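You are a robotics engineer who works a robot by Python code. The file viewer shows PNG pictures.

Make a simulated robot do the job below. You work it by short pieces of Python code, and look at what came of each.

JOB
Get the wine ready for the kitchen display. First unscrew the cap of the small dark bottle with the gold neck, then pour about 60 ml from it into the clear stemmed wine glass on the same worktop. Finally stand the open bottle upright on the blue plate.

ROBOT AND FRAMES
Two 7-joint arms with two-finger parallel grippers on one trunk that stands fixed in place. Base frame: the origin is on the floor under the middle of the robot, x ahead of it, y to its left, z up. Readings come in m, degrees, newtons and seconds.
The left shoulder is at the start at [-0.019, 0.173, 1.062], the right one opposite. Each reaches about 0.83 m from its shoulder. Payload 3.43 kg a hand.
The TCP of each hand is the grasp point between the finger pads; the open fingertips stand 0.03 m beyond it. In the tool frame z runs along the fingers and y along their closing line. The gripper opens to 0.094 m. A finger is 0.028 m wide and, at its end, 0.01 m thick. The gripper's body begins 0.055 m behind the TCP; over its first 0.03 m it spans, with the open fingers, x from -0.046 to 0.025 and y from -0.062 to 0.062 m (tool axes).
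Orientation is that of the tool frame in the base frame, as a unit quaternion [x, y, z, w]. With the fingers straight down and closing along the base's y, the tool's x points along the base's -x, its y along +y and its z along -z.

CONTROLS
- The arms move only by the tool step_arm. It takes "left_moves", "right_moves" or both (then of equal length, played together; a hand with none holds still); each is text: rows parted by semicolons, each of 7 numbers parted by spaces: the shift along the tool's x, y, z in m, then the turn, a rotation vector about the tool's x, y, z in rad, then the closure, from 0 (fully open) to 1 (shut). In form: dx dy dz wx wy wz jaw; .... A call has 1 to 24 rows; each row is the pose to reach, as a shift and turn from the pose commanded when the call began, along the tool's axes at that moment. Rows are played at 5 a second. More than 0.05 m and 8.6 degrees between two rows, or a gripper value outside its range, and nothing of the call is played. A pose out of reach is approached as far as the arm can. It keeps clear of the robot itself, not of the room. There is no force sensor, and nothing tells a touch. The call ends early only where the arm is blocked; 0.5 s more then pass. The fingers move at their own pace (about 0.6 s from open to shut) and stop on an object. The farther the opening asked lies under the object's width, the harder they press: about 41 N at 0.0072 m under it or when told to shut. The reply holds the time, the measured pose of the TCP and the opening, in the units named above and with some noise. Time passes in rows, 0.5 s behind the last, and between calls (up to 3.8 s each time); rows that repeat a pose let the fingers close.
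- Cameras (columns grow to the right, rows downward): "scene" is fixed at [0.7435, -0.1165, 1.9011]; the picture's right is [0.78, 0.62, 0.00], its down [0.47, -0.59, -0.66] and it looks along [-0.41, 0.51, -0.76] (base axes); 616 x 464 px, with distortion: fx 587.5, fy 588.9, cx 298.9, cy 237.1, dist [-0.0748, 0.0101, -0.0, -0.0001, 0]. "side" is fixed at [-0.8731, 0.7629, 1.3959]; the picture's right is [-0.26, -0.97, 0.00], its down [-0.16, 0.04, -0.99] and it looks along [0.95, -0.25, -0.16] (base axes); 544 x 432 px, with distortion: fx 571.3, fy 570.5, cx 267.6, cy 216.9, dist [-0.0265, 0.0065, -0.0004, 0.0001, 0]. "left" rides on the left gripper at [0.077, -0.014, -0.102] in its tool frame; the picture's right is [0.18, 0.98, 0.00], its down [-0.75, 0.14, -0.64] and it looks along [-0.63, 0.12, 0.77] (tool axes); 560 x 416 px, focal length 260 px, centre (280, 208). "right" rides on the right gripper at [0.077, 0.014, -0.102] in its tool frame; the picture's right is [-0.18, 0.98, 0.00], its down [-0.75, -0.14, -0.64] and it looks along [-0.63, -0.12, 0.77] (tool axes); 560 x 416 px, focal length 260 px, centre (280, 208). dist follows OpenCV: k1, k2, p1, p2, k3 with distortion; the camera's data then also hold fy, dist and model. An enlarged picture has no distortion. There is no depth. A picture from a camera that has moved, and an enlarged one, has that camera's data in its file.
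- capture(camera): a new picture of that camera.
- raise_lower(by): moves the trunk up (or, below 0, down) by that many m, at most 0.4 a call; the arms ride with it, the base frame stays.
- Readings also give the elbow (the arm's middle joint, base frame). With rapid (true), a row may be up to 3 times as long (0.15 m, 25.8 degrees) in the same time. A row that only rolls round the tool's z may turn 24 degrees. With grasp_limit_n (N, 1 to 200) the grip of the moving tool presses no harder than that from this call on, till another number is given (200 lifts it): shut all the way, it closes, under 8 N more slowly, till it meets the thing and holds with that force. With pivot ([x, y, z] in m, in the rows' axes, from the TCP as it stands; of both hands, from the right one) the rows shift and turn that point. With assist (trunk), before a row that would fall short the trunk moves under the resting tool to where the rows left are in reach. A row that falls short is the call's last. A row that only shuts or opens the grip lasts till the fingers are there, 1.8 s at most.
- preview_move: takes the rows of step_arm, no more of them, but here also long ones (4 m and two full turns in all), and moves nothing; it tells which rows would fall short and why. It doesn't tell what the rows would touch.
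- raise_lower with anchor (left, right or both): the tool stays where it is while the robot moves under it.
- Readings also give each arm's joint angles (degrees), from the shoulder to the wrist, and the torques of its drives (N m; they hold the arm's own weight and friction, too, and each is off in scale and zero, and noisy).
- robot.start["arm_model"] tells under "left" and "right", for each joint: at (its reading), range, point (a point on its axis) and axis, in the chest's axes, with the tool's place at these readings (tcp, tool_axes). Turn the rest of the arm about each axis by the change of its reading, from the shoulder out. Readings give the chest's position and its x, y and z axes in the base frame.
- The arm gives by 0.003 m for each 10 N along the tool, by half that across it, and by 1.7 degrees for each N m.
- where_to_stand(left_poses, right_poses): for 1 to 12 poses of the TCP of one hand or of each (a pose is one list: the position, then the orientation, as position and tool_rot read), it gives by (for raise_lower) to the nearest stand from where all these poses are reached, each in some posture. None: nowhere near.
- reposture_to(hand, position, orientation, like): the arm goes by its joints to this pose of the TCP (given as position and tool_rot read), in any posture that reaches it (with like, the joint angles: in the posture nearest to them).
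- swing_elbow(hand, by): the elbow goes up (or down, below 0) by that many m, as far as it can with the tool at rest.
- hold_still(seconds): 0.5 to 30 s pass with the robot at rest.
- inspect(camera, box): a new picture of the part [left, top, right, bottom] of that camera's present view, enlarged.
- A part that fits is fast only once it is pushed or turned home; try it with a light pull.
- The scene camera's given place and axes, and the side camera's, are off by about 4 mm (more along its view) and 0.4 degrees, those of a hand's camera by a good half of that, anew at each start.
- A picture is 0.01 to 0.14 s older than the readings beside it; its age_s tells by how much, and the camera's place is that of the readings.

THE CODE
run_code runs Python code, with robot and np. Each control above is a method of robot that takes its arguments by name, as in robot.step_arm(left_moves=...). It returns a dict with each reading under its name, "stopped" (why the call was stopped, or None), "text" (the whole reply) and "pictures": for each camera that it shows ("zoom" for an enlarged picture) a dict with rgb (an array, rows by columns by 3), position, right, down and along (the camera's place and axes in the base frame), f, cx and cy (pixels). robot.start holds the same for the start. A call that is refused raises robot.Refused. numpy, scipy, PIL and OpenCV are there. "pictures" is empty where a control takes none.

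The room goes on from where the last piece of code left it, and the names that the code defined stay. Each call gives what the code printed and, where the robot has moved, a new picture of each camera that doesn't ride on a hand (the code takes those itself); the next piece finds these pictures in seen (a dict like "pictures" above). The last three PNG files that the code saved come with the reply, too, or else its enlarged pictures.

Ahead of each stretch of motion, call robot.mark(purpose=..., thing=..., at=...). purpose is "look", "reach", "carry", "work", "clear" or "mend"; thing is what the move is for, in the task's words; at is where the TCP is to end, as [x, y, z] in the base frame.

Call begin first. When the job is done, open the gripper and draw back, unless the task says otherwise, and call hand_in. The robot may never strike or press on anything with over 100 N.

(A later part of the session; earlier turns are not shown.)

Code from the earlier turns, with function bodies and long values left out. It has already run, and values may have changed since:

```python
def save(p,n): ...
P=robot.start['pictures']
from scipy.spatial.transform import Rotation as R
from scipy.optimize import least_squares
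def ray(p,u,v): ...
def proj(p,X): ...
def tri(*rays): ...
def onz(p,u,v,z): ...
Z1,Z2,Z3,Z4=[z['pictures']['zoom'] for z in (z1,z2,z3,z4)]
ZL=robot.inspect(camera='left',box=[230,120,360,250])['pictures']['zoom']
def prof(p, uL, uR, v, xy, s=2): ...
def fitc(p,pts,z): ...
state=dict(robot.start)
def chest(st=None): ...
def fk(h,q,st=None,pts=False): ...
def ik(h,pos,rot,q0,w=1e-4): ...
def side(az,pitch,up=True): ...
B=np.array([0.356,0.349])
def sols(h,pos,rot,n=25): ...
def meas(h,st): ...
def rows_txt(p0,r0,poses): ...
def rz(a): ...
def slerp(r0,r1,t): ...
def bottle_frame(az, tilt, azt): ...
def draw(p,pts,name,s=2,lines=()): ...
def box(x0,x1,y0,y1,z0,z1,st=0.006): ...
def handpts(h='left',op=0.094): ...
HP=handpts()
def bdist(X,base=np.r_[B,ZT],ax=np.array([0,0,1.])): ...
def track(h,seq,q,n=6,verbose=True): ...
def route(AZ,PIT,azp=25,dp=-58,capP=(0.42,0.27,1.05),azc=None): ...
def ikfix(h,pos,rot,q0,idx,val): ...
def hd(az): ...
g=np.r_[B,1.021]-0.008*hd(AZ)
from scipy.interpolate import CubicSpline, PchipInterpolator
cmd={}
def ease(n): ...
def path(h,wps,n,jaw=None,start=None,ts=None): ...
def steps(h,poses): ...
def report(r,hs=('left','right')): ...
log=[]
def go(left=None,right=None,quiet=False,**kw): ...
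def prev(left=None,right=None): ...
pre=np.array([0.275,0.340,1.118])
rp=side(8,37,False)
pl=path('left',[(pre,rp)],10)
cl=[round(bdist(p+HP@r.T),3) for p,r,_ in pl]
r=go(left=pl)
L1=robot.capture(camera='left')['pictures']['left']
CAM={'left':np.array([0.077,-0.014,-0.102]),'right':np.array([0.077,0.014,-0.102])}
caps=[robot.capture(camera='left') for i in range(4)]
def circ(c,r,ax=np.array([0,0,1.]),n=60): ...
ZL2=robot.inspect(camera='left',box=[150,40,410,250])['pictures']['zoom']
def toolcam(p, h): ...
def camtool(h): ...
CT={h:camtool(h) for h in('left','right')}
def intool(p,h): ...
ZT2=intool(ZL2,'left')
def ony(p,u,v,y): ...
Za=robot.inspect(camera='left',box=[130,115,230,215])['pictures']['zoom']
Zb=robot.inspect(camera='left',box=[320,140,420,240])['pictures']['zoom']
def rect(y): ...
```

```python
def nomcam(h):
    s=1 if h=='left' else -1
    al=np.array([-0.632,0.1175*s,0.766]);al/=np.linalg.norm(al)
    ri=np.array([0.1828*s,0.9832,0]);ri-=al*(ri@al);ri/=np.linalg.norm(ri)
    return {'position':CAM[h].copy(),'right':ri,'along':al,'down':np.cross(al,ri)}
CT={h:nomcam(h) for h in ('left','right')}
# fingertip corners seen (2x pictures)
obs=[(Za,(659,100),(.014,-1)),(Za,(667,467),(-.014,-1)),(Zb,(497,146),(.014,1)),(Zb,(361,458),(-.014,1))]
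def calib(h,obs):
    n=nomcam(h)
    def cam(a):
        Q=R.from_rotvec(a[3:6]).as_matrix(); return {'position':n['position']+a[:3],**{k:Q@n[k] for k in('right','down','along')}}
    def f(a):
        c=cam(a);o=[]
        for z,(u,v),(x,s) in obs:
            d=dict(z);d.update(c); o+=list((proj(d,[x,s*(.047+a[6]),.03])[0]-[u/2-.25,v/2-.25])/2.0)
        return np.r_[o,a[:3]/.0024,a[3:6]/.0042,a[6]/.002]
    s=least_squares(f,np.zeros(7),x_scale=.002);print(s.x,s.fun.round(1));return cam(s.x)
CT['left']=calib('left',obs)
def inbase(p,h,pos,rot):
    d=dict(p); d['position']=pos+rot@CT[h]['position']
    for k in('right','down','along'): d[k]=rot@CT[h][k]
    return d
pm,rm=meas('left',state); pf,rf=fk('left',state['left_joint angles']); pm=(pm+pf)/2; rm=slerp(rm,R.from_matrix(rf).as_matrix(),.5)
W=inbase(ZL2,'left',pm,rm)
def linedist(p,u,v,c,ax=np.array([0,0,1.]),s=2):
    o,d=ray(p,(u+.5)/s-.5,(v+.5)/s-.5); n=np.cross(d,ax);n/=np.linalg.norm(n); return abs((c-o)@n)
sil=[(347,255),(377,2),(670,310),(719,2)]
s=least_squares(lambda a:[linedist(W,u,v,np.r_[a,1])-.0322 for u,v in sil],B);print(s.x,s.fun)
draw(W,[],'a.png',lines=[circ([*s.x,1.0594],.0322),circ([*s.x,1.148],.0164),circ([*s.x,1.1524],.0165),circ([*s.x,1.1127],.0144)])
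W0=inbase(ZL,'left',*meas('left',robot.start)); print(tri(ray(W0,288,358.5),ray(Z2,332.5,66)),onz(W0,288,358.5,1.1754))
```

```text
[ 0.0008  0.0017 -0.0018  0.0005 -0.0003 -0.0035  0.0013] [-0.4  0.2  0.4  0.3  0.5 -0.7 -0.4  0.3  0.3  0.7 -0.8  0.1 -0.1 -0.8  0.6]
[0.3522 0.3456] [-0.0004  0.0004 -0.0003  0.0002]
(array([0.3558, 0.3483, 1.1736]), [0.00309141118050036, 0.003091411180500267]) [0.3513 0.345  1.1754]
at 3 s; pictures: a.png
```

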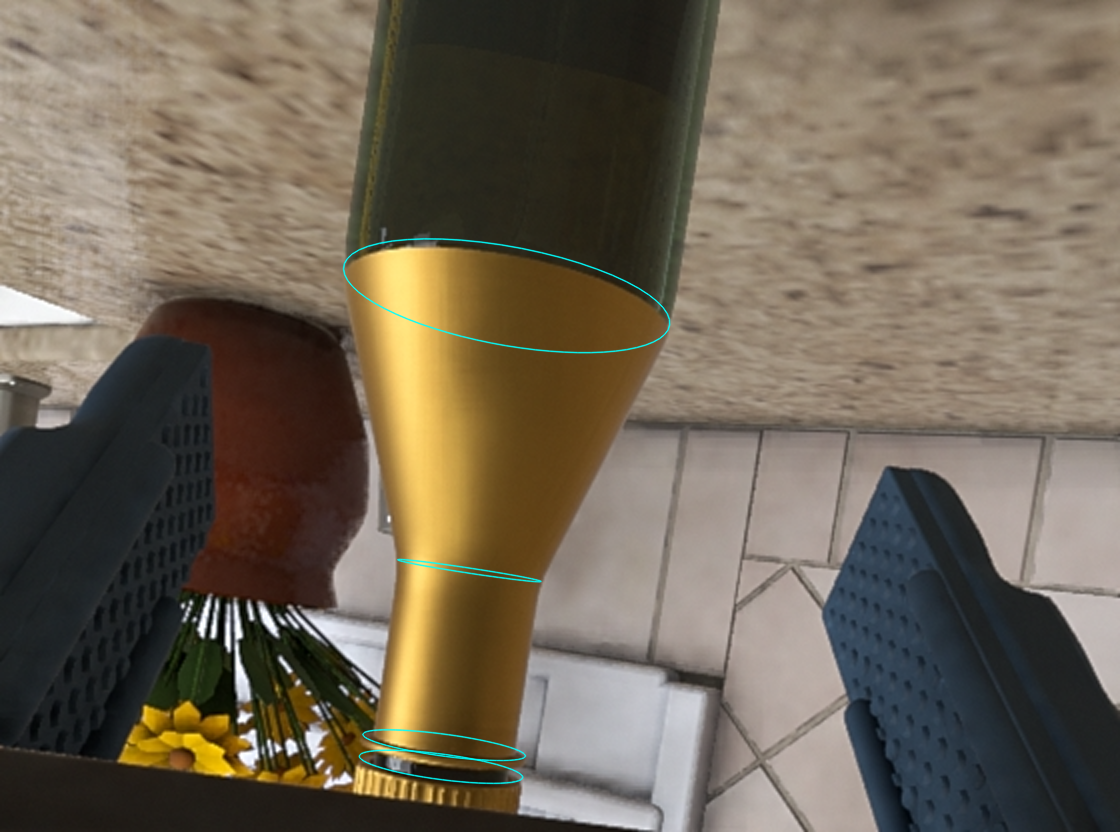

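```python
def onx(p,u,v,x):
    o,d=ray(p,u/2-.25,v/2-.25);return o+d*(x-o[0])/d[0]
for z,u,v,x in [(Zb,600,364,.0135),(Zb,560,372,.012),(Zb,541,402,.0105),(Zb,408,665,-.0135),(Zb,430,637,-.012),(Za,535,298,.0135),(Za,583,335,.011),(Za,590,640,-.0125),(Za,565,627,-.012)]:
    print(onx(intool(z,'left'),u,v,x))
B=np.array([0.352,0.3455]); ZT=0.936
for short in (0.0,0.002,0.004):
  for AZ,PIT in ((2,29),(-2,26),(-4,24)):
    rg_=side(AZ,PIT,False); g=np.r_[B,1.022]-short*hd(AZ)
    q,e=ik('left',g,rg_,np.array(state['left_joint angles']))
    print(short,AZ,PIT,'body',round(bdist(g+HP[HP[:,2]<-.0549][np.abs(HP[HP[:,2]<-.0549][:,1])<.04]@rg_.T,base=np.r_[B,ZT]),4),round((g+HP@rg_.T)[:,2].min()-ZT,3),q.round(),round(e,3))
```

```text
[0.0135 0.0482 0.0038]
[0.012  0.0465 0.0047]
[0.0105 0.0455 0.0033]
[-0.0135  0.0466  0.0056]
[-0.012   0.048   0.0071]
[ 0.0135 -0.0483  0.0042]
[ 0.011  -0.0462  0.0053]
[-0.0125 -0.0474  0.0074]
[-0.012  -0.0491  0.0077]
0.0 2 29 body 0.0034 0.042 [ 12.  -6. -22. 144. -43. -30.   6.] 0.0
0.0 -2 26 body 0.0063 0.035 [ 18.  -4. -20. 143. -53. -37.  11.] 0.0
0.0 -4 24 body 0.0082 0.031 [ 21.  -3. -19. 143. -57. -41.  12.] 0.0
0.002 2 29 body 0.0054 0.042 [ 12.  -6. -22. 144. -43. -30.   6.] 0.0
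0.002 -2 26 body 0.0083 0.035 [ 18.  -4. -21. 144. -54. -37.  11.] 0.0
0.002 -4 24 body 0.0102 0.031 [ 21.  -3. -20. 143. -57. -41.  12.] 0.0
0.004 2 29 body 0.0073 0.042 [ 11.  -7. -23. 145. -43. -30.   6.] 0.0
0.004 -2 26 body 0.0103 0.035 [ 17.  -5. -21. 144. -54. -37.  11.] 0.0
0.004 -4 24 body 0.0122 0.031 [ 21.  -3. -20. 144. -58. -41.  12.] 0.0
at 3 s; pictures: none, as the robot has not moved
```

```python
cmd['left'][0]=cmd['left'][0]+np.array([-0.001,0.002,0.0012])
AZ,PIT=-4,24
rg_=side(AZ,PIT,False); g=np.r_[B,1.023]
mid=g-0.034*hd(AZ)+[0,0,0.035]
pl=path('left',[(mid,side(AZ+3,PIT+4,False)),(g,rg_)],8)
print(steps('left',pl),[float(round(bdist(p+HP@r.T,base=np.r_[B,ZT]),3)) for p,r,_ in pl])
t=prev(left=pl);print(t); assert 'every row' in t
r=go(left=pl)
ZL3=robot.inspect(camera='left',box=[130,0,430,250])['pictures']['zoom']
W=intool(ZL3,'left'); pm,rm=meas('left',r)
tb=lambda X:(np.array(X)-pm)@rm
draw(W,[],'a.png',lines=[tb(circ([*B,1.061],.0322)),tb(circ([*B,1.0],.0322)),tb(circ([*B,.937],.0322))])
```

```text
(np.float64(0.0202), np.float64(3.22)) [0.04, 0.032, 0.023, 0.014, 0.013, 0.014, 0.014, 0.009]
every row is in reach
left [0.3539 0.3448 1.0219] err [ 1.9 -0.7 -1.1] [-0.2  0.  -0.1] open 0.0939 q [-54.0, -33.9, -78.3, 143.3, -9.9, -18.9, -49.5] elb [-0.0794, 0.4175, 1.2678]
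t 4.7 stopped None chest [-0.048, 0.0006, 1.0648]
at 5 s; pictures: scene, side, a.png
```

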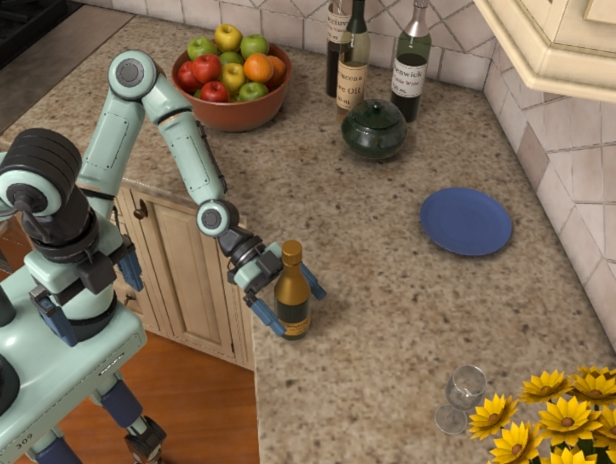

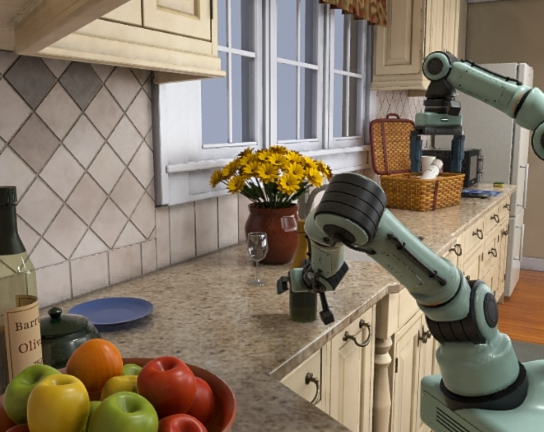

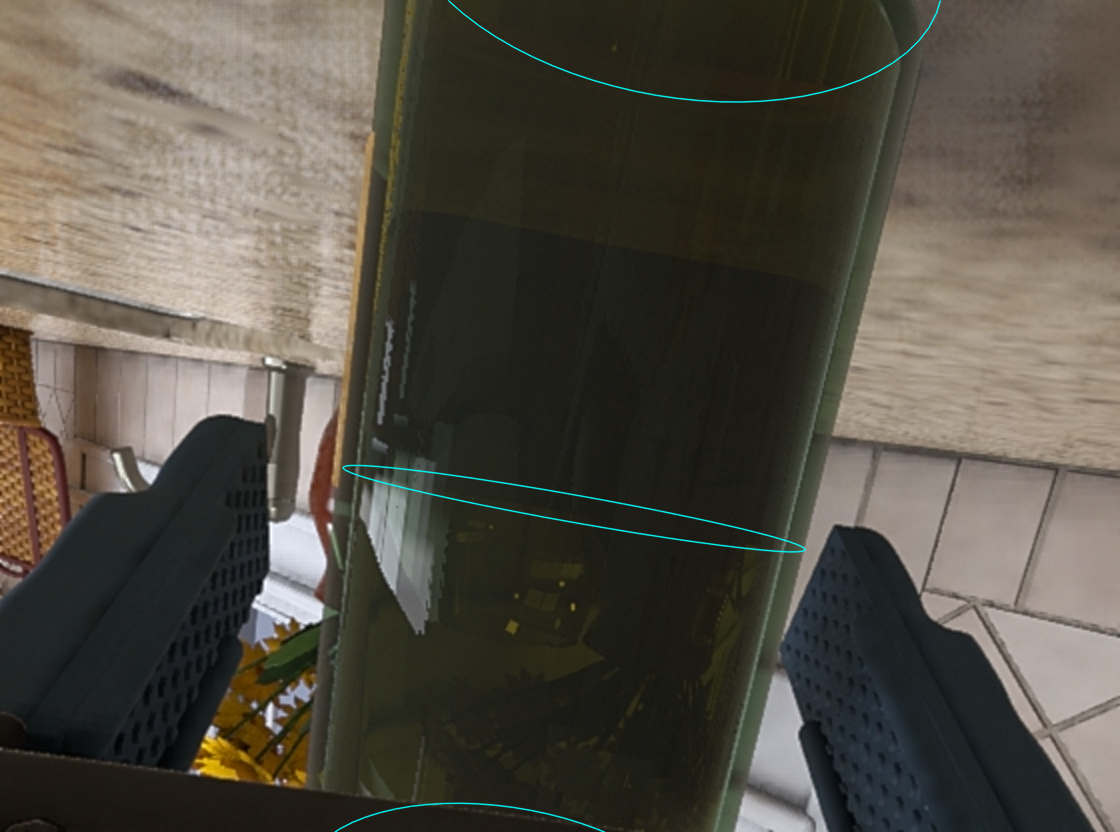

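```python
UP=np.array([0,0,1.])
LIP=1.174-1.022   # mouth above the grip, first guess
def hold(p,az,tilt=0,d=0): return (np.array(p,float),bottle_frame(0,tilt,d)@side(az,PIT,False),1.0)
def pourpose(lip,az,tilt,d):
    T=bottle_frame(0,tilt,d); low=T@(UP*LIP+0.013*hd(d))
    return (np.array(lip)-low,T@side(az,PIT,False),1.0)
G=np.array([0.684,0.374])
def fullroute(capP,azc,azp,dp,dc=-135):
    lip=np.r_[G,1.10]-0.005*hd(dp)
    return [hold(capP,azc,25,dc),hold([0.46,0.36,1.05],(azc+azp)/2-5,10,-90),hold([0.53,0.46,1.05],azp,15,dp),
      pourpose(lip+[0,0,0.05],azp,45,dp),pourpose(lip+[0,0,.01],azp,62,dp),pourpose(lip,azp,72,dp),pourpose(lip,azp,86,dp),pourpose(lip+[0,0,0.05],azp,45,dp),
      hold([0.55,0.56,1.06],38),hold([0.50,0.70,1.06],46),hold([.484,.787,1.05],50),hold([.484,.787,1.025],50)]
qn=np.array(state['left_joint angles'])
for capP,azc,azp,dp in [((0.42,0.275,1.05),-12,25,-58),((0.42,0.275,1.05),-12,10,-65),((0.42,0.275,1.05),-12,35,-55),((0.44,0.25,1.05),-5,25,-58),((0.42,0.275,1.05),-12,0,-80)]:
    sq=fullroute(capP,azc,azp,dp); print(capP,azc,azp,dp,prev(left=sq))
track('left',fullroute((0.42,0.275,1.05),-12,25,-58),qn)
```

```text
(0.42, 0.275, 1.05) -12 25 -58 every row is in reach
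(0.42, 0.275, 1.05) -12 10 -65 every row is in reach
(0.42, 0.275, 1.05) -12 35 -55 every row is in reach
(0.44, 0.25, 1.05) -5 25 -58 every row is in reach
(0.42, 0.275, 1.05) -12 0 -80 every row is in reach
[0.42  0.275 1.05 ] [-86. -31. -98. 143. -16. -43. -63.] 0.0 [0.02 0.43 1.26]
[0.46 0.36 1.05] [ -90.  -20. -104.  127.    7.  -25.  -57.] 0.0 [0.03 0.39 1.3 ]
[0.53 0.46 1.05] [-122.  -27. -131.  104.   44.  -38.  -86.] 0.0 [0.11 0.39 1.27]
[0.62  0.477 1.052] [-128.  -67.  -95.   76.   29.  -70. -154.] 0.006 [0.2  0.42 1.09]
[0.607 0.497 1.05 ] [-128.  -65. -100.   76.   25.  -73. -163.] 0.001 [0.19 0.42 1.1 ]
[0.603 0.504 1.065] [-128.  -64. -101.   76.   22.  -75. -170.] 0.0 [0.19 0.42 1.11]
[0.601 0.508 1.102] [-128.  -54. -112.   80.   24.  -72. -171.] 0.147 [0.18 0.41 1.15]
[0.62  0.477 1.052] [-128.  -71.  -89.   76.   25.  -72. -158.] 0.1 [0.2  0.42 1.07]
[0.55 0.56 1.06] [-112.  -80.  -67.   85.   29.  -68. -133.] 0.0 [0.13 0.46 1.02]
[0.5  0.7  1.06] [-108.  -77.  -64.   67.   33.  -57. -143.] 0.0 [0.1  0.47 1.04]
[0.484 0.787 1.05 ] [-115.  -73.  -63.   38.   40.  -44. -157.] 0.0 [0.14 0.46 1.06]
[0.484 0.787 1.025] [-114.  -76.  -63.   40.   38.  -42. -155.] 0.0 [0.13 0.46 1.05]
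at 5 s; pictures: scene, side
```

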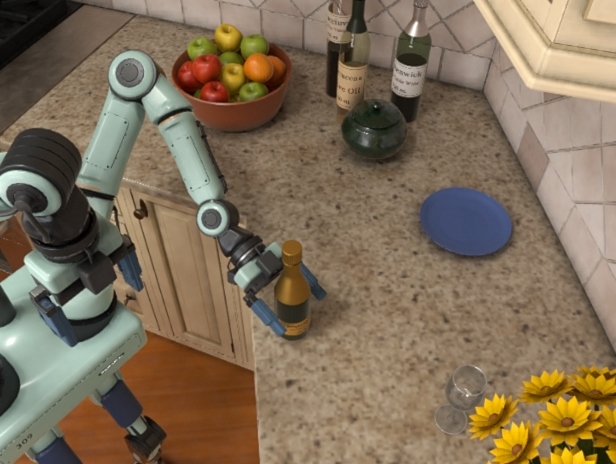

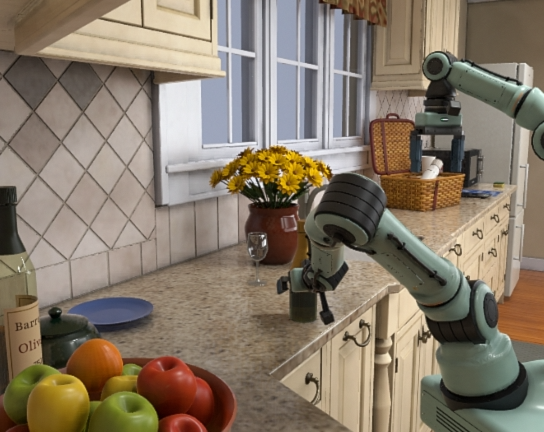

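```python
for azp,dp in [(25,-58),(10,-65),(35,-55),(0,-80),(10,-50),(-10,-70)]:
    sq=fullroute((0.42,0.275,1.05),-12,azp,dp)[:7]; lip=np.r_[G,1.10]-0.005*hd(dp)
    sq+=[pourpose(lip,azp,t,dp) for t in (90,95,100,110,120)]
    print(azp,dp,prev(left=sq)[:200])
```

```text
25 -58 every row is in reach
10 -65 every row is in reach
35 -55 every row is in reach
0 -80 every row is in reach
10 -50 every row is in reach
-10 -70 every row is in reach
at 5 s; pictures: scene, side
```

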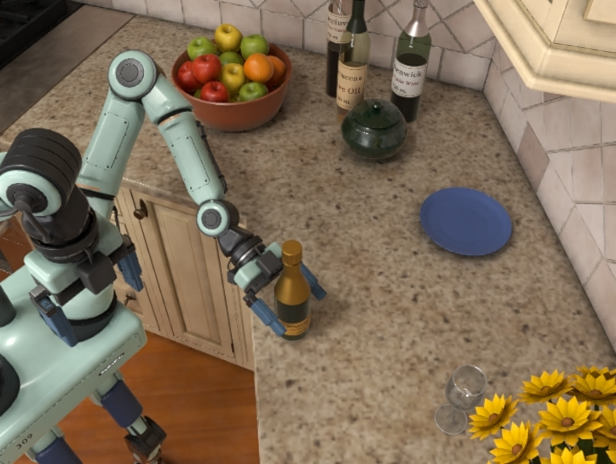

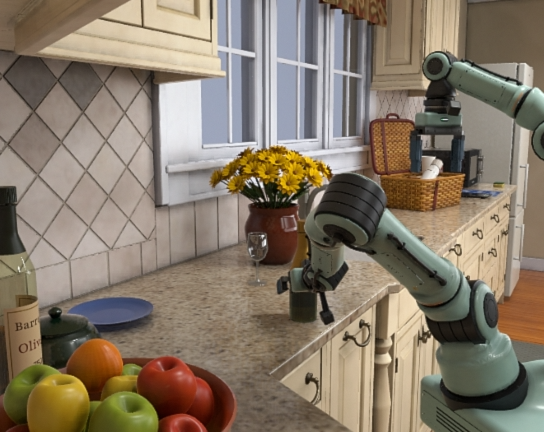

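```python
r=go(left=[(cmd['left'][0],cmd['left'][1],1.0)])
grip_meas=meas('left',r)
ZL4=robot.inspect(camera='left',box=[130,0,430,250])['pictures']['zoom']
W=intool(ZL4,'left'); pm,rm=grip_meas
tb=lambda X:(np.array(X)-pm)@rm
draw(W,[],'a.png',lines=[tb(circ([*B,1.061],.0322)),tb(circ([*B,1.0],.0322)),tb(circ([*B,.937],.0322))])
Zc=robot.inspect(camera='right',box=[140,145,240,245])['pictures']['zoom']
Zd=robot.inspect(camera='right',box=[330,120,430,220])['pictures']['zoom']
draw(intool(Zc,'right'),[],'b.png',lines=[rect(-.047)]);draw(intool(Zd,'right'),[],'c.png',lines=[rect(.047)])
```

```text
left [0.3544 0.3447 1.0226] err [ 2.4 -0.8 -0.4] [-0.2 -0.1 -0.1] open 0.0672 q [-54.2, -33.9, -78.4, 143.3, -10.0, -19.2, -49.4] elb [-0.0789, 0.419, 1.2687]
t 5.7 stopped None chest [-0.0475, 0.0007, 1.0648]
at 6 s; pictures: scene, side, a.png, b.png, c.png
```

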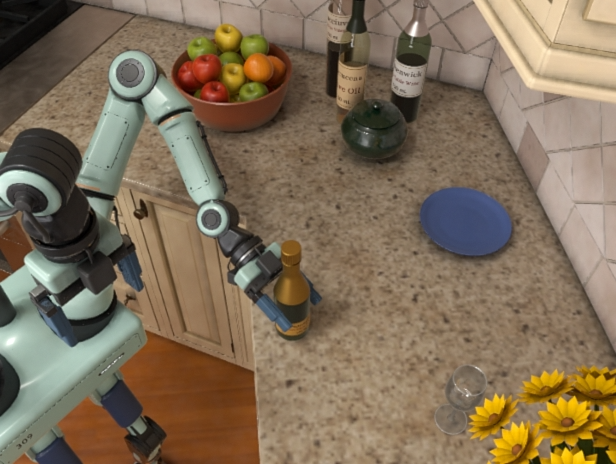

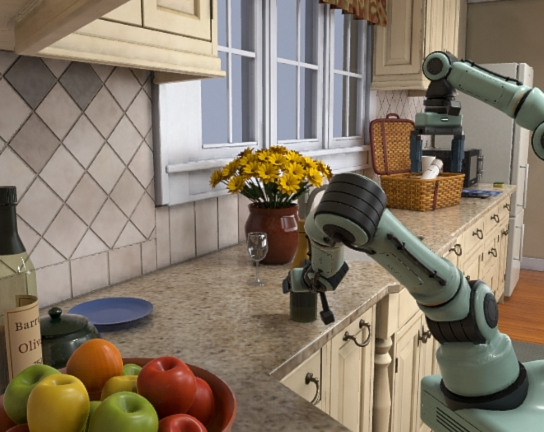

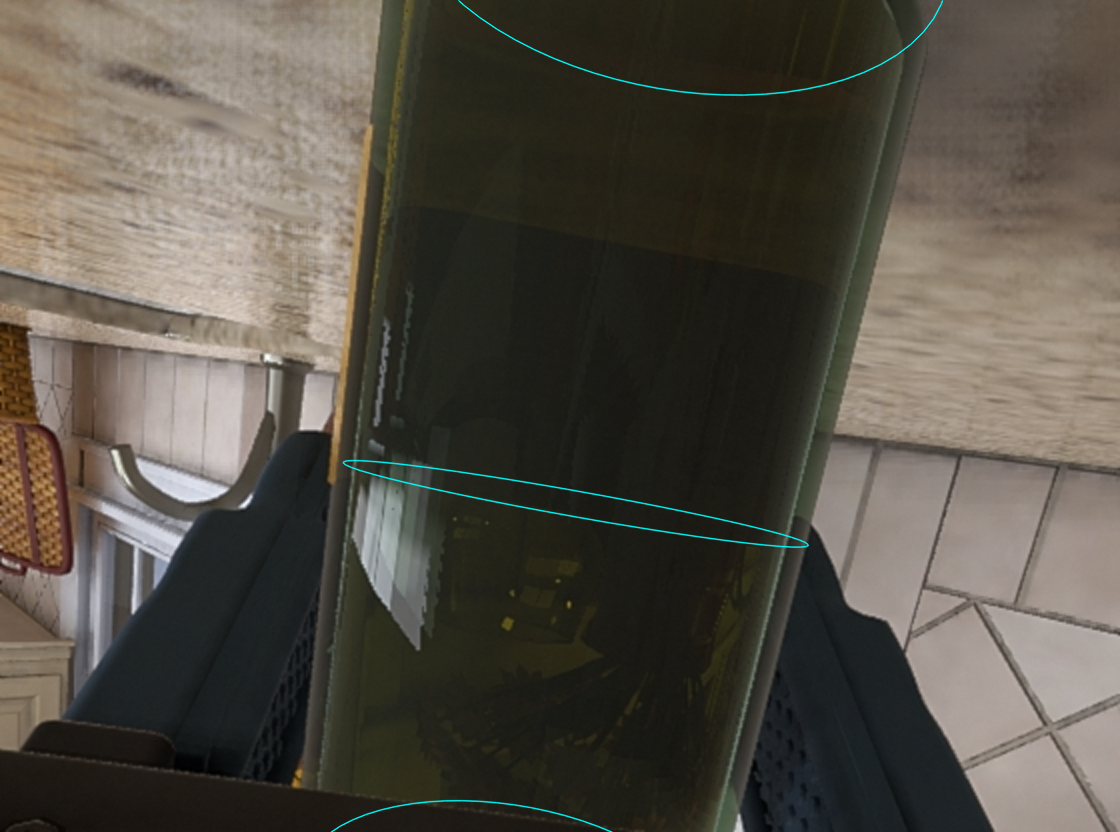

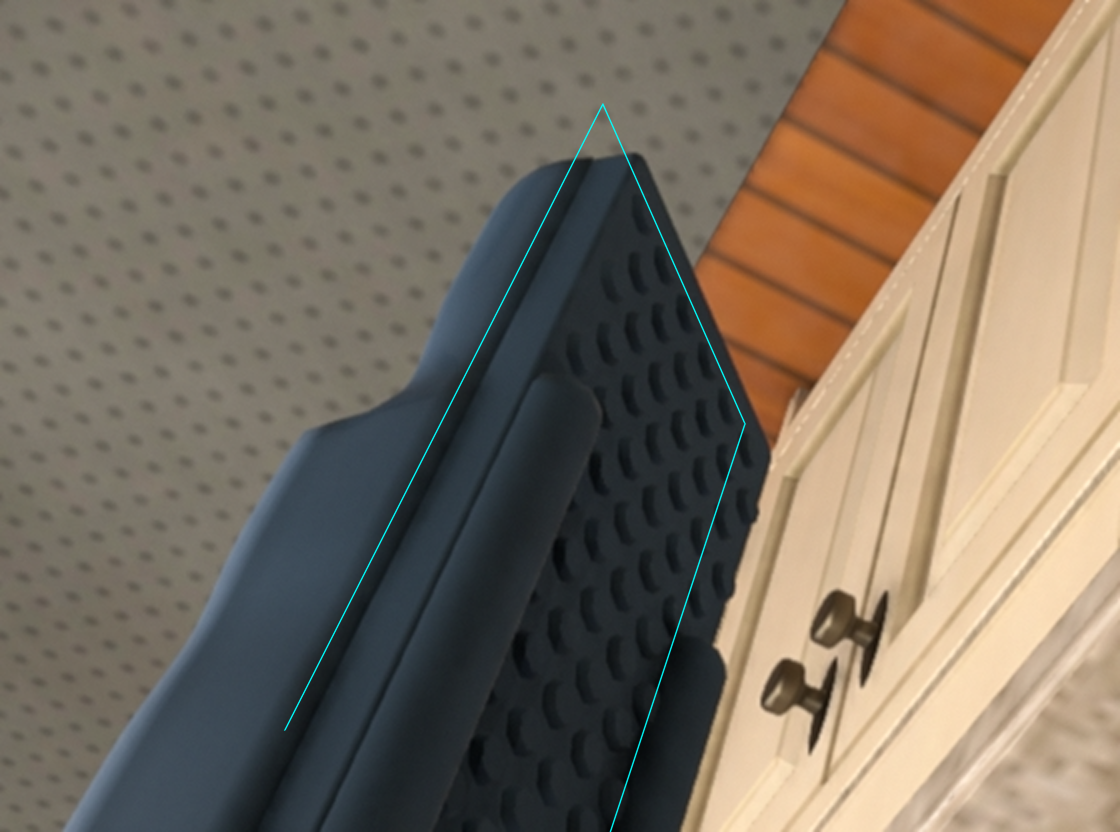

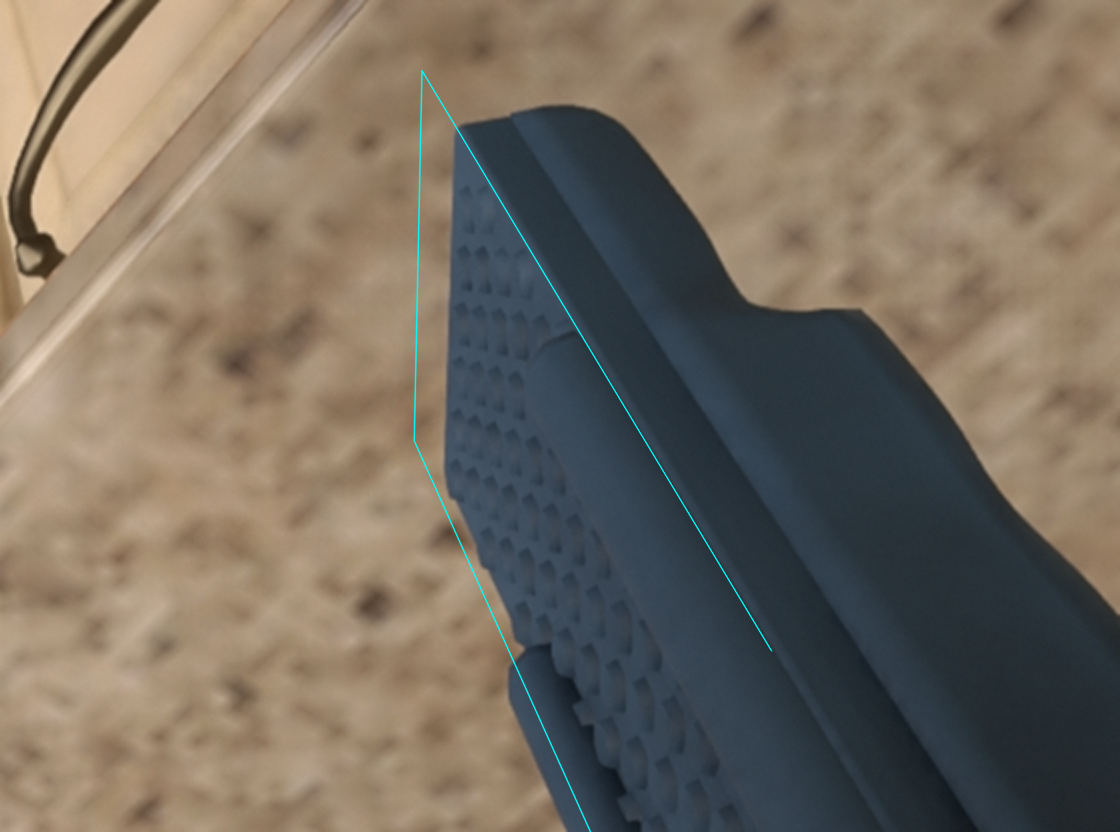

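```python
CT['right']=calib('right',[(Zc,(640,153),(.014,-1)),(Zc,(771,460),(-.014,-1)),(Zd,(455,128),(.014,1)),(Zd,(445,490),(-.014,1))])
pm,rm=grip_meas
ax_t=rm.T@UP; c_t=rm.T@(np.array([0.352,0.345,pm[2]])-pm); S_CAP=1.1768-pm[2]; S_BASE=0.9372-pm[2]
print(ax_t,c_t,S_CAP,S_BASE)
def bottle(p,r): return p+r@c_t, r@ax_t
cmd['left'][0]=cmd['left'][0]+np.array([0.0015,-0.0006,-0.0005])
capL=hold((0.415,0.275,1.052),-12,24,-135)
c0,a0=bottle(*capL[:2]); top=c0+a0*S_CAP; print(top,a0)
def capframe(a,roll):
    z=-a; x=np.array([-1.,0,0]); x-=z*(x@z); x/=np.linalg.norm(x); return np.c_[x,np.cross(z,x),z]@rz(roll)
qr=np.array(state['right_joint angles'])
for roll in (90,110,130,150):
    q=track('right',[(top+a0*0.055,capframe(a0,roll),0),(top+a0*0.011,capframe(a0,roll),0)],qr)
```

```text
[ 0.0037 -0.0014  0.0005  0.0026  0.0017 -0.0022  0.0005] [-0.6 -0.3  0.7  0.8  0.2 -0.  -0.4 -0.6  1.5 -0.6  0.2  0.6  0.4 -0.5  0.2]
[-0.9141  0.0004 -0.4055] [ 0.001   0.0001 -0.0022] 0.15420000000000011 -0.08539999999999992
[0.3686 0.2314 1.1924] [-0.2863 -0.2876  0.914 ]
[0.353 0.216 1.243] [-79.  45. -50.  55.  18.  78. 130.] 0.0 [ 0.07 -0.02  1.34]
[0.365 0.228 1.203] [-78.  47. -49.  60.  19.  71. 129.] 0.0 [ 0.08 -0.01  1.33]
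[0.353 0.216 1.243] [-80.  47. -54.  55.  22.  79. 148.] 0.0 [ 0.07 -0.02  1.33]
[0.365 0.228 1.203] [-80.  49. -53.  60.  23.  72. 147.] 0.0 [ 0.07 -0.01  1.33]
[0.353 0.216 1.243] [-81.  48. -58.  55.  25.  79. 167.] 0.0 [ 0.07 -0.01  1.33]
[0.365 0.228 1.203] [-81.  50. -57.  60.  26.  73. 165.] 0.0 [ 0.07 -0.    1.32]
[0.353 0.216 1.243] [ -85.   69. -105.   55.   70.   96.  171.] 0.006 [0.05 0.06 1.28]
[0.365 0.228 1.203] [ -85.   73. -103.   60.   71.   92.  169.] 0.0 [0.05 0.08 1.26]
at 6 s; pictures: none, as the robot has not moved
```

```python
N=21
p0,r0,_=cmd['left']
pl=path('left',[(p0+[0.003,-0.003,0.018],slerp(r0,capL[1],0.06)),capL[:2]],14,ts=[0.25,1.0]); pl=pl+[pl[-1]]*(N-14)
rR1=capframe(a0,120); pR1=top+a0*0.057
pr=path('right',[(pR1+a0*0.03,slerp(cmd['right'][1],rR1,0.72)),(pR1,rR1)],N,ts=[0.72,1.0])
HR=handpts('right')
print(steps('left',pl),steps('right',pr))
low=[];cl=[]
for (p,r_,_),(p2,r2,_) in zip(pl,pr):
    c,a=bottle(p,r_); base=c+a*S_BASE; low.append(round(float(base[2]-0.0322*np.hypot(a[0],a[1])-0.937),3)); cl.append(round(float(bdist(p2+HR@r2.T,base,a)),3))
print(low,cl)
t=prev(left=pl,right=pr);print(t); assert 'fall short' not in t and min(cl)>0.02
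robot.mark(purpose='reach',thing='cap of the bottle (left hand lifts and leans the bottle to the right hand)',at=[float(x) for x in top+a0*0.011])
r=go(left=pl,right=pr)
R1=robot.capture(camera='right')['pictures']['right']; save(R1,'r1.png')
```

```text
(np.float64(0.0124), np.float64(3.26)) (np.float64(0.0164), np.float64(7.82))
[0.003, 0.008, 0.013, 0.017, 0.019, 0.02, 0.021, 0.022, 0.023, 0.023, 0.023, 0.023, 0.023, 0.023, 0.023, 0.023, 0.023, 0.023, 0.023, 0.023, 0.023] [0.242, 0.23, 0.215, 0.197, 0.177, 0.156, 0.134, 0.114, 0.096, 0.083, 0.074, 0.066, 0.061, 0.057, 0.054, 0.051, 0.047, 0.045, 0.043, 0.041, 0.04]
every row is in reach
left [0.3564 0.3416 1.0414] err [-58.6  66.6 -10.6] [  0.5  13.7 -19.9] open 0.0672 q [-50.6, -32.9, -72.5, 142.6, -8.7, -17.2, -48.5] elb [-0.0846, 0.4117, 1.2727]
right [0.3003 0.0782 1.3112] err [ -52.  -136.8   66.7] [  24.5   -7.3 -109.3] open 0.094 q [-63.4, 34.4, -23.8, 41.3, -2.2, 115.2, 52.1] elb [0.1067, -0.0897, 1.3453]
t 7.0 stopped None chest [-0.0486, -0.0008, 1.0645]
at 7 s; pictures: scene, side, r1.png
```

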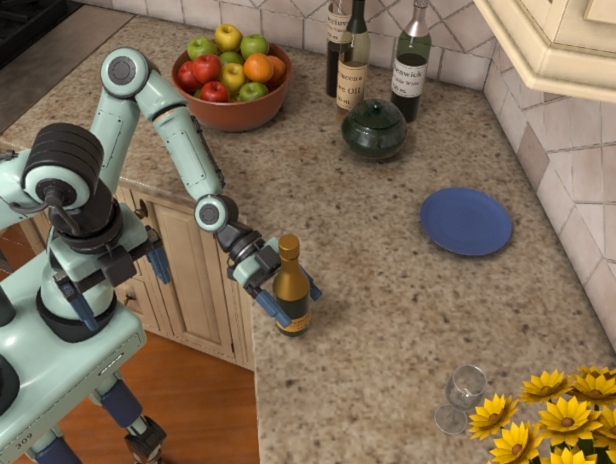

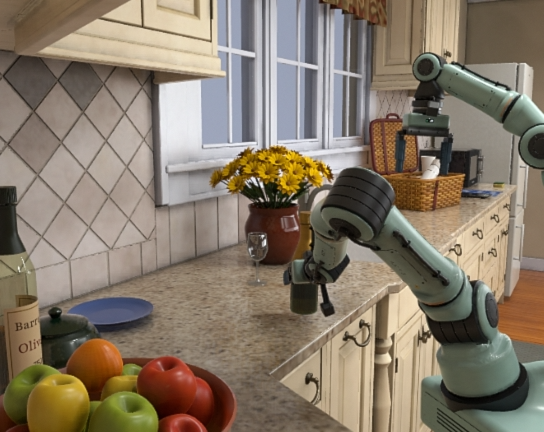

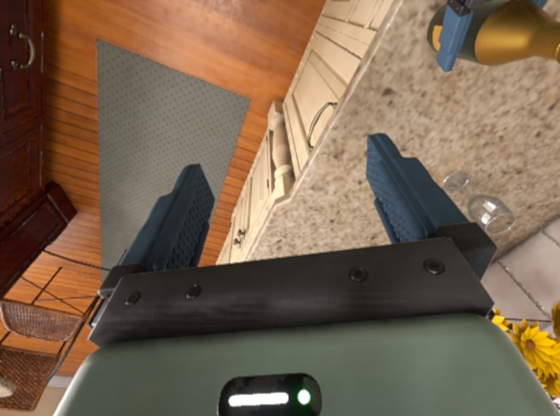

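```python
print(r['text']); print([k for k in r])
for h,pp in(('left',pl),('right',pr)):
    p,ro=meas(h,r)
    for i in range(6): print(h,i+1,((p-pp[i][0])*1000).round(1),np.degrees(R.from_matrix(pp[i][1].T@ro).as_rotvec()).round(1))
```

```text
clock: 7.0
left_position: [0.3564, 0.3416, 1.0414]
left_tool_rot: [0.035, 0.834, -0.015, 0.55]
left_opening: 0.0672
left_joint angles: [-50.6, -32.9, -72.5, 142.6, -8.7, -17.2, -48.5]
left_joint torques: [-1.53, 4.61, 6.25, -4.75, -0.63, -1.58, -0.08]
left_elbow: [-0.0846, 0.4117, 1.2727]
right_position: [0.3003, 0.0782, 1.3112]
right_tool_rot: [0.098, 0.995, 0.027, -0.002]
right_opening: 0.094
right_joint angles: [-63.4, 34.4, -23.8, 41.3, -2.2, 115.2, 52.1]
right_joint torques: [-3.5, -9.53, -0.45, -4.09, 0.07, -0.11, -0.28]
right_elbow: [0.1067, -0.0897, 1.3453]
right hand out of reach, approached as far as the arm can: row 4 (row 4: joint 6 at its end (1 is at the shoulder); short by 0.013 m and 4.0 degrees)
left joints allow a turn about the tool's z of: [180.0, -310.0]
right joints allow a turn about the tool's z of: [120.0, -230.0]
trunk travel left (down, up): [-0.335, 0.0]
chest position: [-0.0486, -0.0008, 1.0645]
chest axes: [[0.9978, 0.0, -0.0669], [0.0, 1.0, 0.0], [0.0669, 0.0, 0.9978]]
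['stopped', 'text', 'clock', 'left_position', 'left_tool_rot', 'left_opening', 'left_joint angles', 'left_joint torques', 'left_elbow', 'right_position', 'right_tool_rot', 'right_opening', 'right_joint angles', 'right_joint torques', 'right_elbow', 'right hand out of reach, approached as far as the arm can', "left joints allow a turn about the tool's z of", "right joints allow a turn about the tool's z of", 'trunk travel left (down, up)', 'chest position', 'chest axes', 'pictures']
left 1 [ 2.8 -3.2 15.9] [-0.  -0.8  0.8]
left 2 [ 2.4 -2.8 11.3] [-0.  -0.6  0.6]
left 3 [ 1.6 -2.   6.1] [-0.  -0.4  0.3]
left 4 [ 0.3 -0.7  1.6] [-0.  -0.  -0.3]
left 5 [-1.7  1.4 -0.9] [ 0.   0.5 -1. ]
left 6 [-5.2  5.2 -3.2] [ 0.   1.4 -2.3]
right 1 [ 5.3 24.7 -3.3] [-2.4  0.4  8.8]
right 2 [ 2.5 14.6 -2.2] [-1.6  0.1  5.3]
right 3 [-0.9  2.3 -0.8] [-0.6 -0.2  0.9]
right 4 [ -4.7 -11.6   1. ] [ 0.6 -0.5 -4.2]
right 5 [ -8.9 -26.6   3.3] [  1.9  -0.9 -10. ]
right 6 [-13.3 -42.1   6. ] [  3.3  -1.3 -16.3]
at 7 s; pictures: none, as the robot has not moved
```

```python
cmd['left']=list(pl[3])
qr=np.array(state['right_joint angles']); p,ro=meas('right',state); cmd['right']=[p,ro,0.0]
qt,e=ik('right',pR1,rR1,np.array([-72,44,-38,55,12,78,150.]),w=1e-3); print(qt.round(),e)
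N=19
pf0,rf0=fk('right',qr); pr=[]
for t in ease(N):
    pf,rf=fk('right',qr+(qt-qr)*t); pr.append((pf+(p-pf0)*(1-t),R.from_matrix(rf).as_matrix(),0.0))
pr[-1]=(pR1,rR1,0.0)
pl=path('left',[capL[:2]],12); pl=pl+[pl[-1]]*(N-12)
print(steps('left',pl),steps('right',pr))
low=[];cl=[]
for (p,r_,_),(p2,r2,_) in zip(pl,pr):
    c,a=bottle(p,r_); base=c+a*S_BASE; low.append(round(float(base[2]-0.0322*np.hypot(a[0],a[1])-0.937),3)); cl.append(round(float(bdist(p2+HR@r2.T,base,a)),3))
print(low,cl)
t=prev(left=pl,right=pr);t2=prev(right=pr);print(t,t2); assert 'fall short' not in t+t2 and min(cl)>0.03
r=go(left=pl,right=pr); print([l for l in r['text'].split('\n') if 'reach' in l or 'allow' in l])
R1=robot.capture(camera='right')['pictures']['right']; save(R1,'r1.png')
```

```text
[-76.  44. -42.  54.  12.  78. 163.] 0.0005001852785965607
(np.float64(0.0099), np.float64(2.63)) (np.float64(0.0115), np.float64(7.87))
[0.017, 0.017, 0.017, 0.017, 0.018, 0.018, 0.019, 0.02, 0.021, 0.022, 0.023, 0.023, 0.023, 0.023, 0.023, 0.023, 0.023, 0.023, 0.023] [0.2, 0.187, 0.171, 0.154, 0.136, 0.119, 0.103, 0.09, 0.079, 0.071, 0.063, 0.057, 0.053, 0.05, 0.048, 0.046, 0.044, 0.042, 0.04]
every row is in reach every row is in reach
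left [0.4137 0.2743 1.0511] err [-1.3 -0.7 -0.9] [ 0.2 -0.1  0.1] open 0.0672 q [-83.1, -28.7, -96.2, 143.4, -17.3, -42.7, -59.2] elb [0.011, 0.4214, 1.268]
right [0.3556 0.2142 1.2458] err [ 3.3 -0.8  1.3] [-0.1  0.2 -0.2] open 0.094 q [-75.7, 43.5, -42.3, 53.4, 11.9, 77.9, 162.9] elb [0.0809, -0.0326, 1.3368]
t 11.1 stopped None chest [-0.0488, -0.0006, 1.0645]
["left joints allow a turn about the tool's z of: [140.0, -310.0]", "right joints allow a turn about the tool's z of: [10.0, -360.0]"]
at 11 s; pictures: scene, side, r1.png
```

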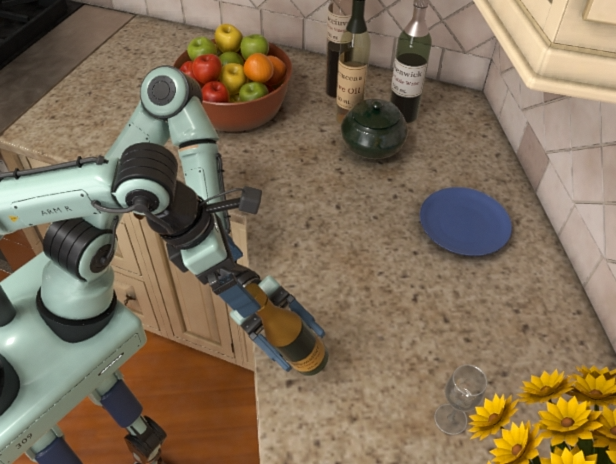

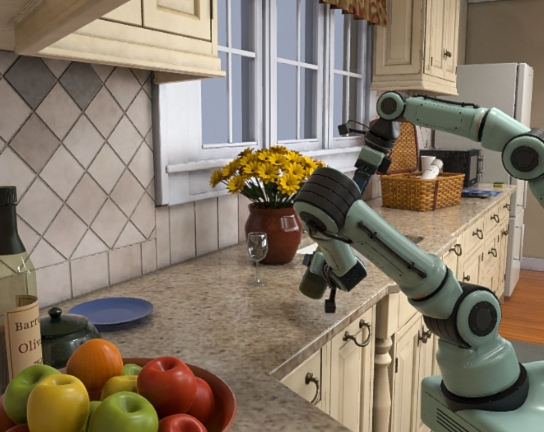

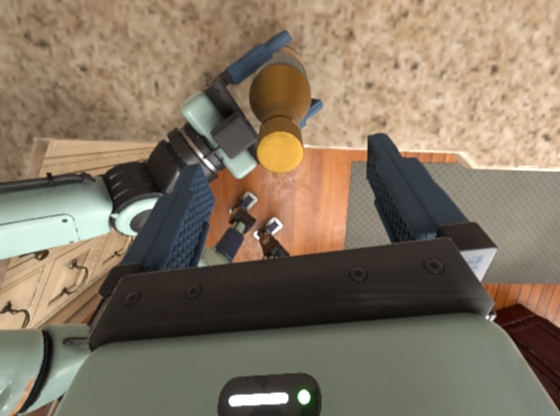

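```python
def avgpose(h,st=None):
    st=st or state
    p,r_=meas(h,st); return p,r_
ZR2=robot.inspect(camera='right',box=[200,30,360,190])['pictures']['zoom']
pR_,rR_=avgpose('right'); c,a=bottle(*avgpose('left'))
tr=lambda X:(np.array(X)-pR_)@rR_
print('cap top in right tool',tr(c+a*S_CAP),'axis',rR_.T@a)
W=intool(ZR2,'right')
draw(W,[tr(c+a*S_CAP)],'a.png',lines=[tr(circ(c+a*S_CAP,.0165,a)),tr(circ(c+a*(S_CAP-.023),.0165,a)),tr(circ(c+a*(S_CAP-.116),.0322,a)),tr(circ(c+a*S_BASE,.0322,a))])
ZL5=robot.inspect(camera='left',box=[130,0,430,250])['pictures']['zoom']
W=intool(ZL5,'left')
draw(W,[],'b.png',lines=[tb(circ([*B,1.061],.0322)),tb(circ([*B,1.0],.0322)),tb(circ([*B,.937],.0322))])
```

```text
cap top in right tool [-0.0034 -0.0045  0.0577] axis [ 0.0018  0.0008 -1.    ]
at 11 s; pictures: a.png, b.png
```

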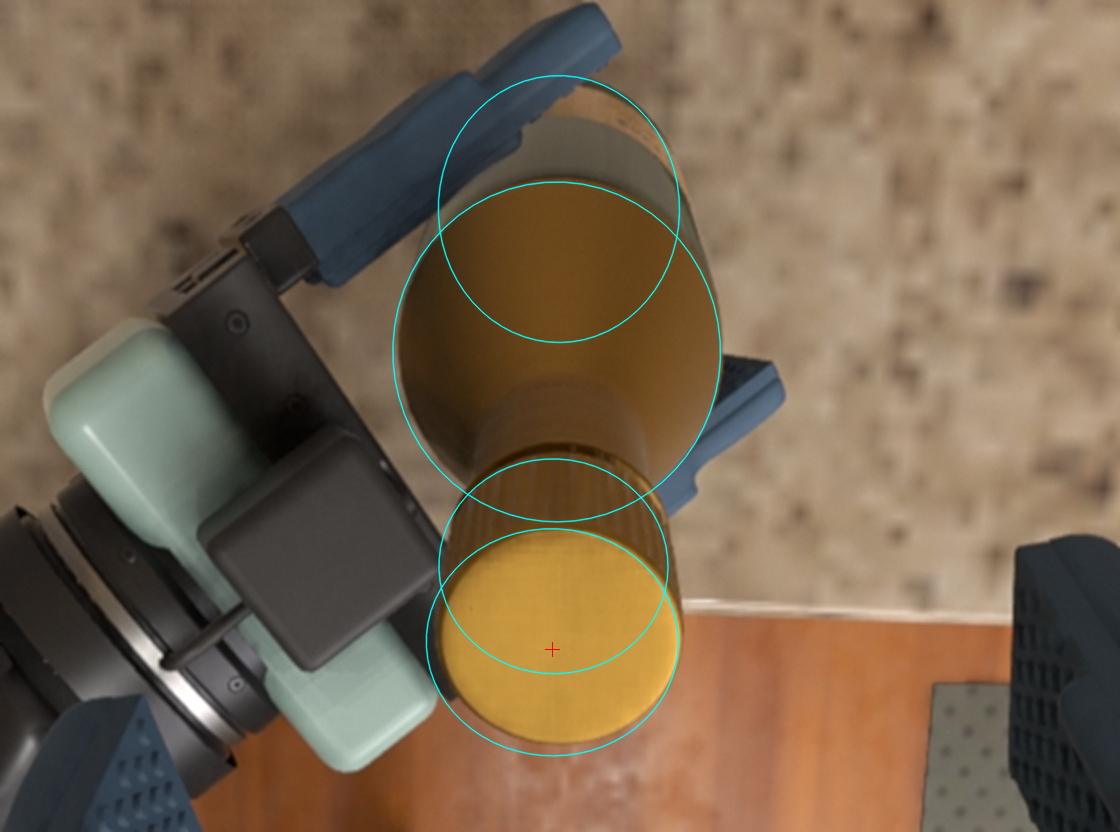

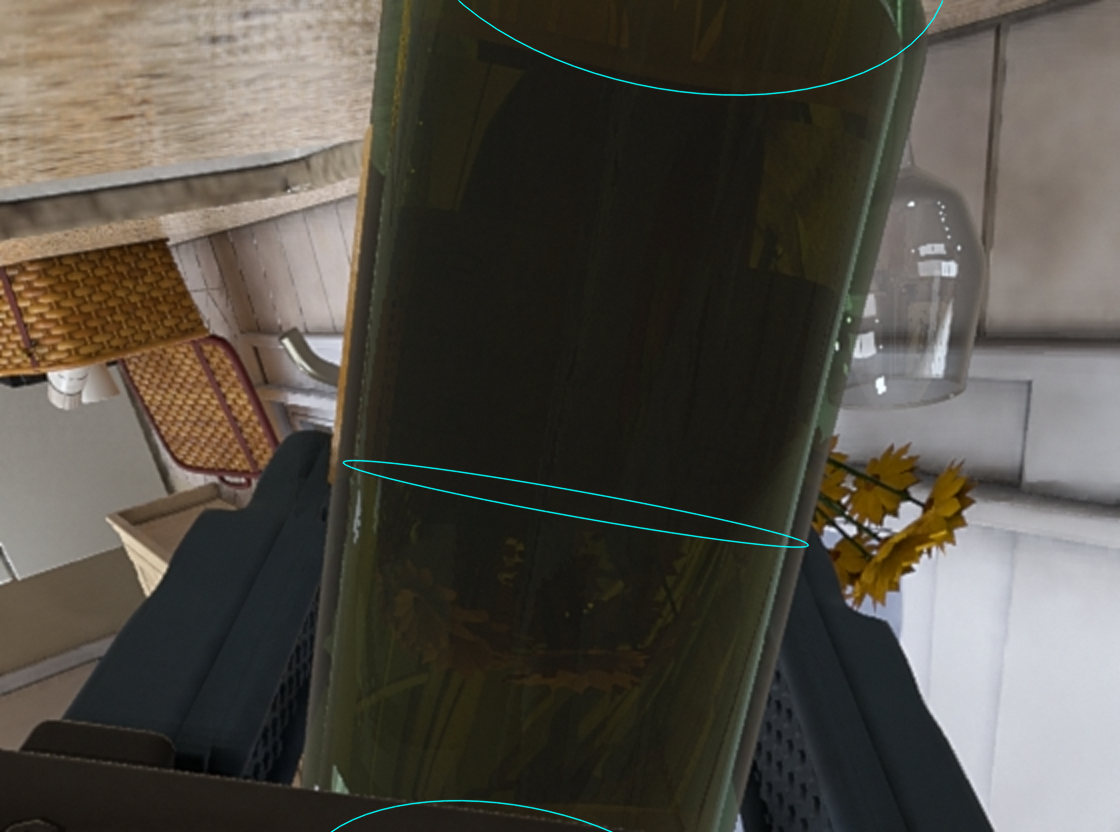

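```python
ZLg=robot.inspect(camera='left',box=[320,10,440,140])['pictures']['zoom']; ZLg_pose=meas('left',state)
ZR2_pose=meas('right',state)
p0,r0,_=cmd['right']
pr=path('right',[(p0+r0@np.array([-0.0028,-0.0036,0.047]),r0)],5,jaw=0.45)
r=go(right=pr)
def capview(name='a.png',extra=0):
    Z=robot.inspect(camera='right',box=[190,70,390,270])['pictures']['zoom']
    pR_,rR_=avgpose('right'); c,a=bottle(*avgpose('left'))
    tr=lambda X:(np.array(X)-pR_)@rR_
    print('cap top in right tool (kin)',tr(c+a*S_CAP),'axis',rR_.T@a)
    zt=0.0107+extra
    draw(intool(Z,'right'),[[0,0,zt]],name,lines=[circ([0,0,zt],.0165),circ([0,0,zt+.116],.0322)])
    return Z
Z=capview()
```

```text
right [0.362  0.2283 1.201 ] err [0.6 0.  0.8] [-0.1  0.2 -0.2] open 0.0518 q [-76.1, 44.9, -41.6, 60.6, 12.4, 69.7, 162.6] elb [0.0782, -0.0261, 1.3313]
t 12.8 stopped None chest [-0.0488, -0.0006, 1.0645]
cap top in right tool (kin) [0.0004 0.002  0.0108] axis [ 0.0018  0.0008 -1.    ]
at 13 s; pictures: scene, side, a.png
```

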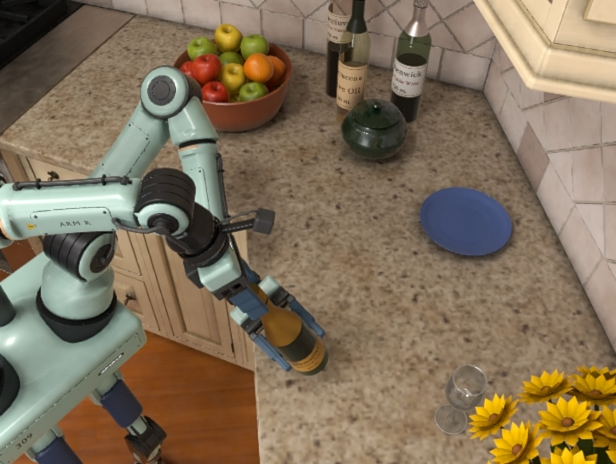

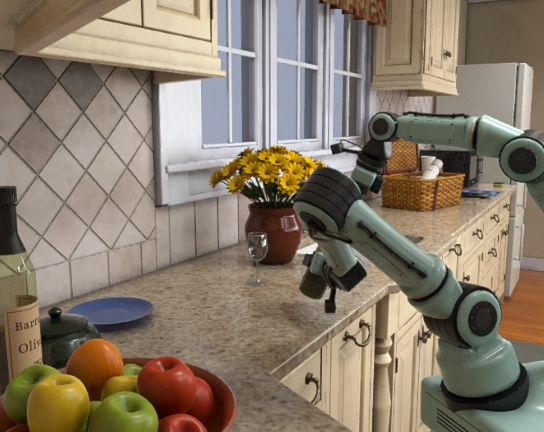

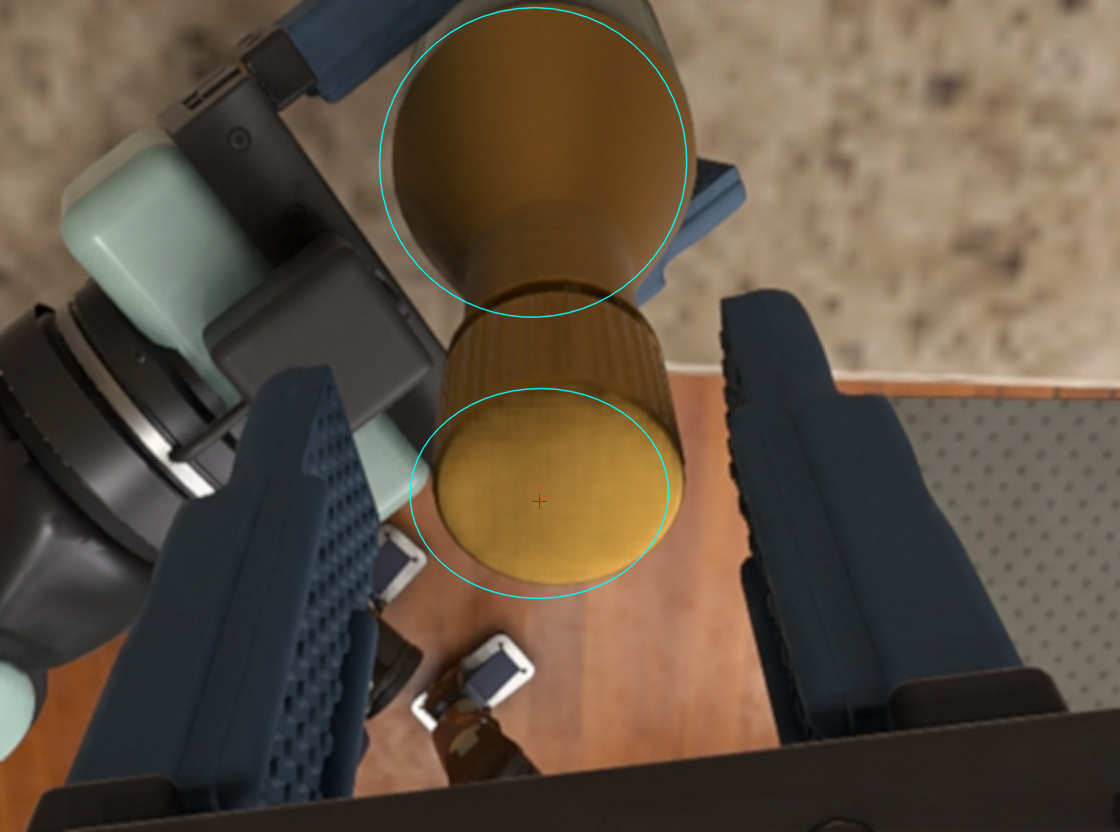

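```python
p0,r0,_=cmd['right']; p1=p0+r0@np.array([0.0008,0.0026,0.0005])
robot.mark(purpose='work',thing='unscrew the cap of the bottle',at=[float(x) for x in p1])
r=go(right=[(p1,r0,0.55),(p1,r0,1.0),(p1,r0,1.0),(p1,r0,1.0)]); report(r,['left'])
Z=capview('a.png')
assert 0.028<r['right_opening']<0.038
def roll(deg,n):
    p0,r0,j=cmd['right']; return [(p0,r0@rz(deg*t),j) for t in ease(n)]
pr=roll(-165,11); print(steps('right',pr),prev(right=pr))
r=go(right=pr); report(r,['left']); print(r['right_joint torques'],r['left_joint torques'])
Z=capview('b.png')
```

```text
right [0.3658 0.2269 1.2015] err [ 1.7 -0.7  1.2] [0.3 0.  0.1] open 0.0313 q [-75.3, 45.0, -41.3, 59.8, 12.8, 70.4, 162.1] elb [0.0853, -0.0249, 1.33]
t 13.9 stopped None chest [-0.0488, -0.0006, 1.0645]
left [0.4141 0.2743 1.0509] err [-0.9 -0.7 -1.1] [0.2 0.2 0. ] open 0.0672 q [-83.2, -28.3, -96.2, 143.3, -16.9, -42.5, -59.1] elb [0.01, 0.4191, 1.2699]
t 13.9 stopped None chest [-0.0488, -0.0006, 1.0645]
cap top in right tool (kin) [ 0.0002 -0.0009  0.0109] axis [ 0.0027 -0.0019 -1.    ]
(np.float64(0.0), np.float64(19.83)) every row is in reach
right [0.3642 0.2262 1.202 ] err [ 0.1 -1.4  1.7] [ 0.1 -0.3  0.1] open 0.0313 q [-59.3, 39.9, -7.2, 59.8, -14.0, 70.4, 11.2] elb [0.1239, -0.0655, 1.3308]
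t 16.7 stopped None chest [-0.0489, -0.0007, 1.0645]
left [0.4148 0.2747 1.0505] err [-0.2 -0.3 -1.5] [ 0.1  0.2 -0.1] open 0.0672 q [-83.2, -28.5, -96.3, 143.3, -17.0, -42.5, -59.1] elb [0.01, 0.4191, 1.2699]
t 16.7 stopped None chest [-0.0489, -0.0007, 1.0645]
[-3.39, -10.62, 0.22, -5.36, 0.08, -0.66, -0.21] [-3.07, 8.49, 7.88, -4.38, -1.67, -1.99, -0.06]
cap top in right tool (kin) [-0.0019  0.0002  0.0127] axis [-0.0081 -0.0043 -1.    ]
at 17 s; pictures: scene, side, a.png, b.png
```

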